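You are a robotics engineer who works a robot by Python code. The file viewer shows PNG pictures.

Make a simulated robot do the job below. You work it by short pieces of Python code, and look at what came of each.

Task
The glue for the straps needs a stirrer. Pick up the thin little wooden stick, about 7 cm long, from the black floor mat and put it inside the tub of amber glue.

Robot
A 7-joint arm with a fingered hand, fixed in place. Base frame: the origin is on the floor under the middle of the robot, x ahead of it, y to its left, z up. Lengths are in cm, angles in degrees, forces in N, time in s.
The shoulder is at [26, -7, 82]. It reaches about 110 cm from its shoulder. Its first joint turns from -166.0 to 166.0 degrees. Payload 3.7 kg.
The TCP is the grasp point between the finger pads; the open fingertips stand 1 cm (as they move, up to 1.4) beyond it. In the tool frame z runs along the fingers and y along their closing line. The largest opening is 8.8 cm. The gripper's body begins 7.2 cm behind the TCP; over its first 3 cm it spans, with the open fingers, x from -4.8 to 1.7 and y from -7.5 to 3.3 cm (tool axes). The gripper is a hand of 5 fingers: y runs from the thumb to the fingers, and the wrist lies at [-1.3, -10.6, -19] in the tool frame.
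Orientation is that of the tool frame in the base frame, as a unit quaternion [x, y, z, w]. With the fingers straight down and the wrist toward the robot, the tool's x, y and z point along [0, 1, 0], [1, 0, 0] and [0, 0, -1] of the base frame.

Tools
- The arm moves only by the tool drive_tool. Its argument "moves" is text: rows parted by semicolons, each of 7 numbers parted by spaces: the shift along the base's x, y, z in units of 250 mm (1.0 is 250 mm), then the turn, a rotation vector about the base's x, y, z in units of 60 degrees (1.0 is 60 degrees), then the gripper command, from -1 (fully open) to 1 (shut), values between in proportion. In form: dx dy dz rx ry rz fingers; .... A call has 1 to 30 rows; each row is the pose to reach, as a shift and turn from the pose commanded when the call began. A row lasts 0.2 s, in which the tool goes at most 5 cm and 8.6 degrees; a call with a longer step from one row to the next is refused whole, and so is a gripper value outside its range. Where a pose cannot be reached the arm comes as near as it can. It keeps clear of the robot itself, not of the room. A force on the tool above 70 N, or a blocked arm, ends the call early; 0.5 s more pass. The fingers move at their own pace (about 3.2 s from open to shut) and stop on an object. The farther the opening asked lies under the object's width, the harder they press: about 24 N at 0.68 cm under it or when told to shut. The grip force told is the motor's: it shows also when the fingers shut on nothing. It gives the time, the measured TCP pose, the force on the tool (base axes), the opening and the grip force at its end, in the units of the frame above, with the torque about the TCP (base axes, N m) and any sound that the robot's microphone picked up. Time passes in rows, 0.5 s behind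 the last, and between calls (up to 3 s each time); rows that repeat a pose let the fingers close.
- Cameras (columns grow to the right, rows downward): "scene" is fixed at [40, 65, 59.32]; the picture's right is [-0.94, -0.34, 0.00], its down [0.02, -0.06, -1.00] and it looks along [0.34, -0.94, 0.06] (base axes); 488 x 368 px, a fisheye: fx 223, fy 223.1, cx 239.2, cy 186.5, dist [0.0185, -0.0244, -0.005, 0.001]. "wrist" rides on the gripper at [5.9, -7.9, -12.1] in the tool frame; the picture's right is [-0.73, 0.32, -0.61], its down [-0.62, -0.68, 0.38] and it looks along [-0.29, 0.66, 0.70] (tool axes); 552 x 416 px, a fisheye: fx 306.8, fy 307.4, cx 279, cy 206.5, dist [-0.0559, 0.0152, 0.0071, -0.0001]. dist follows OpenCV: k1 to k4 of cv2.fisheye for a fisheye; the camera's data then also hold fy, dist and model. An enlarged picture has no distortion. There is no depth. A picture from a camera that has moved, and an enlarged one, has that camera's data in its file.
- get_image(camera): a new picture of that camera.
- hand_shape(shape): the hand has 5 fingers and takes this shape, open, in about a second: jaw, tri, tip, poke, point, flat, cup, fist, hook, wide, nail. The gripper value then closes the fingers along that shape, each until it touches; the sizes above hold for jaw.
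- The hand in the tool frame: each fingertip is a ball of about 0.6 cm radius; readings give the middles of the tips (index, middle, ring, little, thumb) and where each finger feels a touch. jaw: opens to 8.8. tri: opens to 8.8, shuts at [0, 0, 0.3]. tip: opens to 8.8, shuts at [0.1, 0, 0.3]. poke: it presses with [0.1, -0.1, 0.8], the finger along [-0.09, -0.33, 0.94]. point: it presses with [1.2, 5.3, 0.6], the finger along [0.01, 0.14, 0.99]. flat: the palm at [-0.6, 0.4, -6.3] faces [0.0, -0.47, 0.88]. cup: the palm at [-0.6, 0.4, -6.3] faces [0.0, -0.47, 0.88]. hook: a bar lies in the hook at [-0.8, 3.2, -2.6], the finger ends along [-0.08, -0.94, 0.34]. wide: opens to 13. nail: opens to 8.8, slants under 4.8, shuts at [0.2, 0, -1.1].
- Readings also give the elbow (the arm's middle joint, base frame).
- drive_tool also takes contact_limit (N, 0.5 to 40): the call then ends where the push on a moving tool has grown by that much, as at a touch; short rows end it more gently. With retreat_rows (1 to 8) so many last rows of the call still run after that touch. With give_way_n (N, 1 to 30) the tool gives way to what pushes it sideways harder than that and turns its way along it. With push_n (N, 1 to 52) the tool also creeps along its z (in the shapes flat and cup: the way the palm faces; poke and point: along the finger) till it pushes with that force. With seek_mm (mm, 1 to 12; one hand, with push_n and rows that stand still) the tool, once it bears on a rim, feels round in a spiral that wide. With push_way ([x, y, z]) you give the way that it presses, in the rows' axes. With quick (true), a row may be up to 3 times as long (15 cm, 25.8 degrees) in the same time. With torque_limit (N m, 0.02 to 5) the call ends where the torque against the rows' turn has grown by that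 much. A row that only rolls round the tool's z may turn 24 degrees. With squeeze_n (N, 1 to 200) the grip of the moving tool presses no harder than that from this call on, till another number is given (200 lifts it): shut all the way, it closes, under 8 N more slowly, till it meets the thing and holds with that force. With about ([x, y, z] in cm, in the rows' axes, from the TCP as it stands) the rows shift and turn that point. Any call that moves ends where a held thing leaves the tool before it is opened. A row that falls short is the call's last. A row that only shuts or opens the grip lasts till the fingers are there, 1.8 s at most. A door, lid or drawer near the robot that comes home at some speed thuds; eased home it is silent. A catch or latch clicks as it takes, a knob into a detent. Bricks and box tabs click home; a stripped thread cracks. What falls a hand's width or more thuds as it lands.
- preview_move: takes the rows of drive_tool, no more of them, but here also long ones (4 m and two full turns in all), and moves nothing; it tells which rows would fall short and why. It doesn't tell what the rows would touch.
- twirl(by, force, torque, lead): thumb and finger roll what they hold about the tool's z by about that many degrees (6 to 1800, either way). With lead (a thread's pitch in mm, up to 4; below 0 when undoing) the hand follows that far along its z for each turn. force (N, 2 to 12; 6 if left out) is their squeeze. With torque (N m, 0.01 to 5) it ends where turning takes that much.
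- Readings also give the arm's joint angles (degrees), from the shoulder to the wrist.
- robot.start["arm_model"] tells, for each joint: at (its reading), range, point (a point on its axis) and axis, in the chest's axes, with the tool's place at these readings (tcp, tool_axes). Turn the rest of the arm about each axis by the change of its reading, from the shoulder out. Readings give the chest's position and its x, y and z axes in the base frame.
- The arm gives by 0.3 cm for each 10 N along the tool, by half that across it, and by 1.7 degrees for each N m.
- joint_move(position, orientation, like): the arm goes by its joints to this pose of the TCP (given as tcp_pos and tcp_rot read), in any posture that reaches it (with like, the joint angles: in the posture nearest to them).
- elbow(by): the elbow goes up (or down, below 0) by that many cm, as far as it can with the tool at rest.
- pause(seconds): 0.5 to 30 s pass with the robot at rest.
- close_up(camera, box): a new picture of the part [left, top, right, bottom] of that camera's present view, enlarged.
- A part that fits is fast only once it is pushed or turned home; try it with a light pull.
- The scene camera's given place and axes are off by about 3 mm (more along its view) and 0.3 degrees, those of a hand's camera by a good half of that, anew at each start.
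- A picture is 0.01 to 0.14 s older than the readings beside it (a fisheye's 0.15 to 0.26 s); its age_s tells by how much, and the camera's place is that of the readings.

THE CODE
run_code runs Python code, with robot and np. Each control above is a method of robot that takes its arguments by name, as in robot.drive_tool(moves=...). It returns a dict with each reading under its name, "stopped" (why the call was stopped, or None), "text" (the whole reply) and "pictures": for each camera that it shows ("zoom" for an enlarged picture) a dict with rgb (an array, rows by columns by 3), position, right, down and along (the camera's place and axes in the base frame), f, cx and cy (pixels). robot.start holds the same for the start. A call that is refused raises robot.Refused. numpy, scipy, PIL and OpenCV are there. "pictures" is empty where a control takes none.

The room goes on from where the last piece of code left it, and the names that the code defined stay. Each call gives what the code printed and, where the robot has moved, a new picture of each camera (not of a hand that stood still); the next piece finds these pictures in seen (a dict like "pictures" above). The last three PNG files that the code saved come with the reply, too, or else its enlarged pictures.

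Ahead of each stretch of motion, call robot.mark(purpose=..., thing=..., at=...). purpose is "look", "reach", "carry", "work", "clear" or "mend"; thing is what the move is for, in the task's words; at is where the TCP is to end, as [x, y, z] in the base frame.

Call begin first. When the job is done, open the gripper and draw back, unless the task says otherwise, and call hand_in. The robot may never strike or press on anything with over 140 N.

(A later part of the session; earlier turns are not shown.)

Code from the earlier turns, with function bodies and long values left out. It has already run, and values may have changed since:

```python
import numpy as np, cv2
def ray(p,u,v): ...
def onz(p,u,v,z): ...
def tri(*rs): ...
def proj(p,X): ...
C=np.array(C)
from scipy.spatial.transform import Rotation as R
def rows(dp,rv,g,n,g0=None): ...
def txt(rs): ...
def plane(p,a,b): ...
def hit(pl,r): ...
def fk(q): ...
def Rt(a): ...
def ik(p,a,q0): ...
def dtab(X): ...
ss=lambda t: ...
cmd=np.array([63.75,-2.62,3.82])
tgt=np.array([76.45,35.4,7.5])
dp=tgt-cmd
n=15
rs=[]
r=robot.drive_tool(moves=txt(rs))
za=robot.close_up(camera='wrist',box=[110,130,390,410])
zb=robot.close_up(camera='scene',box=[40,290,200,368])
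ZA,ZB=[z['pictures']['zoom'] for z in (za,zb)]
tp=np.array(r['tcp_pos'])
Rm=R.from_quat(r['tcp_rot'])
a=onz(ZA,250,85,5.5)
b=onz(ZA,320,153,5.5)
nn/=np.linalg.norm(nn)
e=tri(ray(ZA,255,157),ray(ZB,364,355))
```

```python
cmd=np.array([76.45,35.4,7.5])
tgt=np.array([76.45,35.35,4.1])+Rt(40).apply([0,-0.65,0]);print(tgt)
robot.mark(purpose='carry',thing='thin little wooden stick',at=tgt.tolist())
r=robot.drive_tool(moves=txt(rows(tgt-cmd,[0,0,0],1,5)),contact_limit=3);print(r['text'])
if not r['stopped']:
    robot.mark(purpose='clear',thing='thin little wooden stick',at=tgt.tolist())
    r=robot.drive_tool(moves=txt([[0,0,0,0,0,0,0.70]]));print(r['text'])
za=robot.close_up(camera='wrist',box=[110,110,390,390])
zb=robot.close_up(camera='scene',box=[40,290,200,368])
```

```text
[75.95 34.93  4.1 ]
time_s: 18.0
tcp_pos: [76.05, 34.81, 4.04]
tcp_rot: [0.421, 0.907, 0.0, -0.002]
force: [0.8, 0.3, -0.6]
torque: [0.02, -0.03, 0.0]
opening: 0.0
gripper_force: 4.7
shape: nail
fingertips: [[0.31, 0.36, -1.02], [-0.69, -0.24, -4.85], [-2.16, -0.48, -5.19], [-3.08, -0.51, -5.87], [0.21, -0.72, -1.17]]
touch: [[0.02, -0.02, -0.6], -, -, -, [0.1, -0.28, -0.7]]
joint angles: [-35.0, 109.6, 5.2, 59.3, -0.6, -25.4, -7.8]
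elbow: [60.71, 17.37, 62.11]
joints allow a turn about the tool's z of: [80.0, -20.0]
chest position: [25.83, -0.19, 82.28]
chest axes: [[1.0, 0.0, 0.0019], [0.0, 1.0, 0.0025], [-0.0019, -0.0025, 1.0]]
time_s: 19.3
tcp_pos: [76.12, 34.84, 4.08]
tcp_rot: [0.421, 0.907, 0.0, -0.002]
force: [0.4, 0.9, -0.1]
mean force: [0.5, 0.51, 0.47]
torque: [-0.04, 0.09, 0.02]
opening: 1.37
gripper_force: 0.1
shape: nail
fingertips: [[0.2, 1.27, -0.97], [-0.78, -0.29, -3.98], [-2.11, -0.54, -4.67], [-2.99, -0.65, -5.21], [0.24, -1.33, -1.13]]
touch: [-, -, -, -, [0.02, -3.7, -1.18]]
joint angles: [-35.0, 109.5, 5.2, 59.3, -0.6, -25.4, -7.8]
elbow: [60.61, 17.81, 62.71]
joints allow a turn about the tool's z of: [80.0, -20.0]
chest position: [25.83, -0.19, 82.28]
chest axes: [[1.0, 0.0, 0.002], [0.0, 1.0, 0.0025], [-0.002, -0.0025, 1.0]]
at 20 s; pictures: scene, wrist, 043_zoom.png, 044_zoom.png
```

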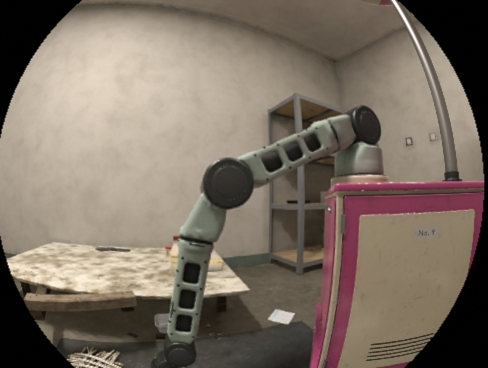

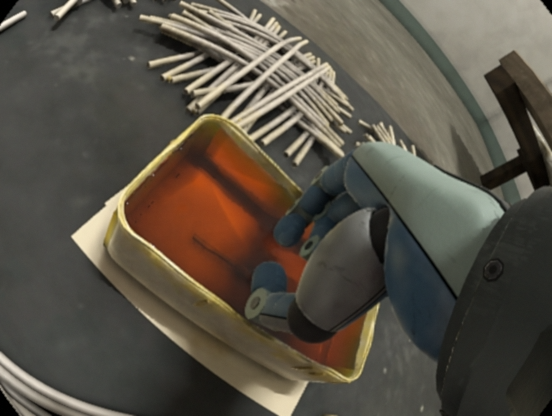

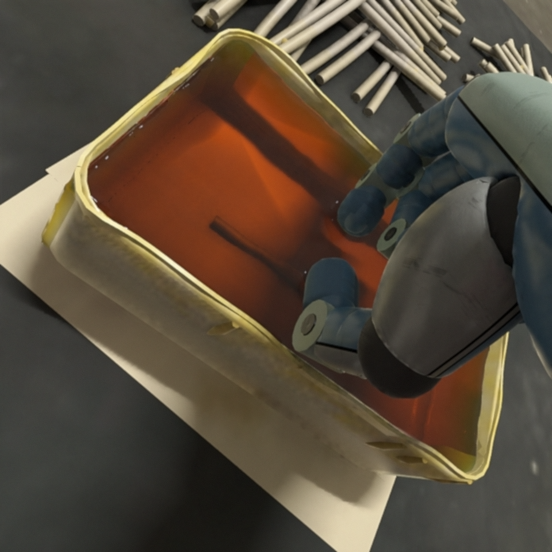

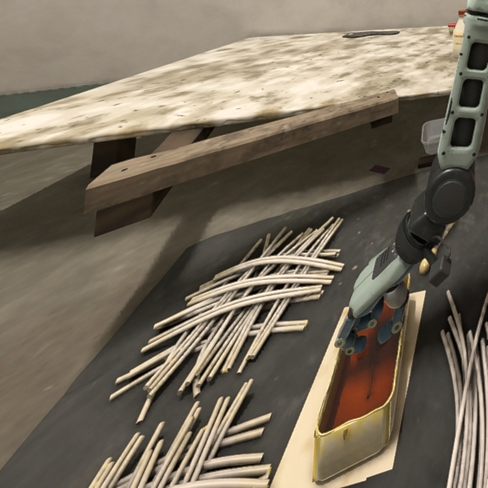

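```python
off=Rt(40).apply([0,0.3,0])
zs=[0.4,1.4,3,5,7.2,9.4,11.4,13,14.2,15,15.6,16]
rs=[]
for i,z in enumerate(zs):
    b=np.array([-2.5,-2.1,0])*ss((z-3)/13)
    rs.append(list((off+b+np.array([0,0,z]))/25)+[0,0,0,0.70 if i<4 else -1])
robot.mark(purpose='clear',thing='tub of amber glue',at=(tgt+np.array(rs[-1][:3])*25).tolist())
r=robot.drive_tool(moves=txt(rs));print(r['text'])
W=robot.get_image(camera='wrist')['pictures']['wrist']
u,v=proj(W,[76.3,35.3,3]);print(u,v)
za=robot.close_up(camera='wrist',box=[int(u-95),int(v-95),int(u+95),min(416,int(v+95))])
zb=robot.close_up(camera='scene',box=[40,290,200,368])
ZA,ZB=[z['pictures']['zoom'] for z in (za,zb)]
for c in C: print(proj(ZA,c))
```

```text
time_s: 22.7
tcp_pos: [73.79, 32.87, 19.96]
tcp_rot: [0.421, 0.907, 0.0, -0.002]
force: [-0.2, -0.4, 0.3]
torque: [0.01, 0.03, 0.0]
opening: 8.53
gripper_force: 0.0
shape: nail
fingertips: [[-0.01, 4.73, 0.17], [-0.78, -0.29, -3.98], [-2.11, -0.54, -4.67], [-2.99, -0.65, -5.21], [0.03, -4.98, 0.02]]
joint angles: [-34.1, 87.5, 5.0, 91.5, 0.7, -35.5, -8.1]
elbow: [64.45, 19.54, 79.94]
joints allow a turn about the tool's z of: [340.0, -40.0]
chest position: [25.83, -0.19, 82.28]
chest axes: [[1.0, 0.0, 0.0019], [0.0, 1.0, 0.0025], [-0.0019, -0.0025, 1.0]]
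181.79880194429472 276.22299159867254
[519.13 229.42]
[453.4  377.54]
[144.43 178.34]
[274.31  49.48]
at 23 s; pictures: scene, wrist, 048_zoom.png, 049_zoom.png
```

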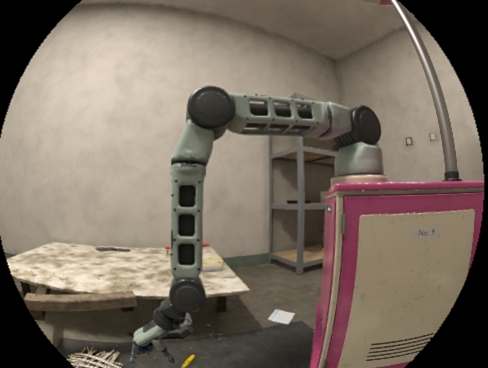

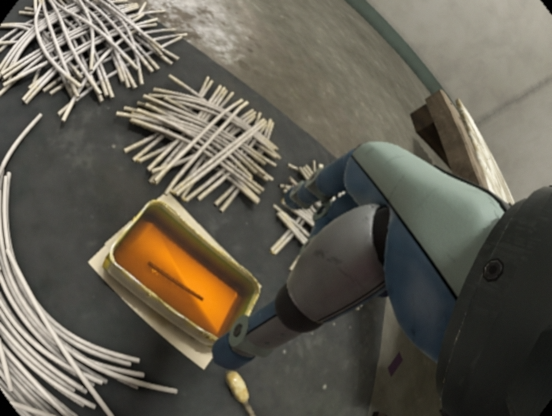

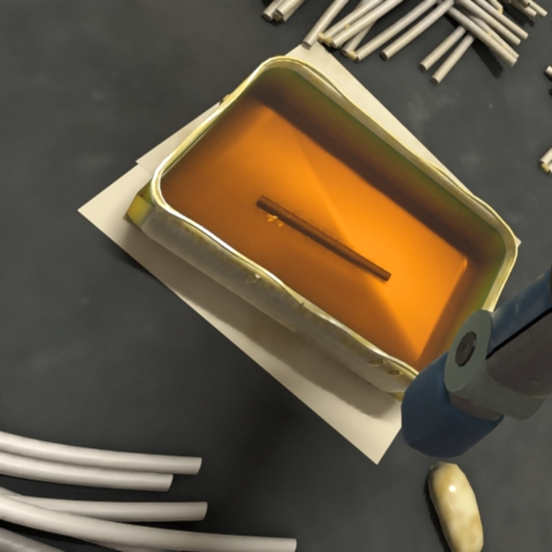

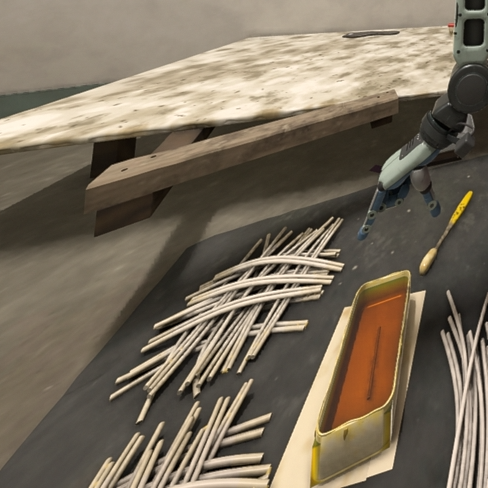

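Request:
hand_in()

```text
Handed in.
```

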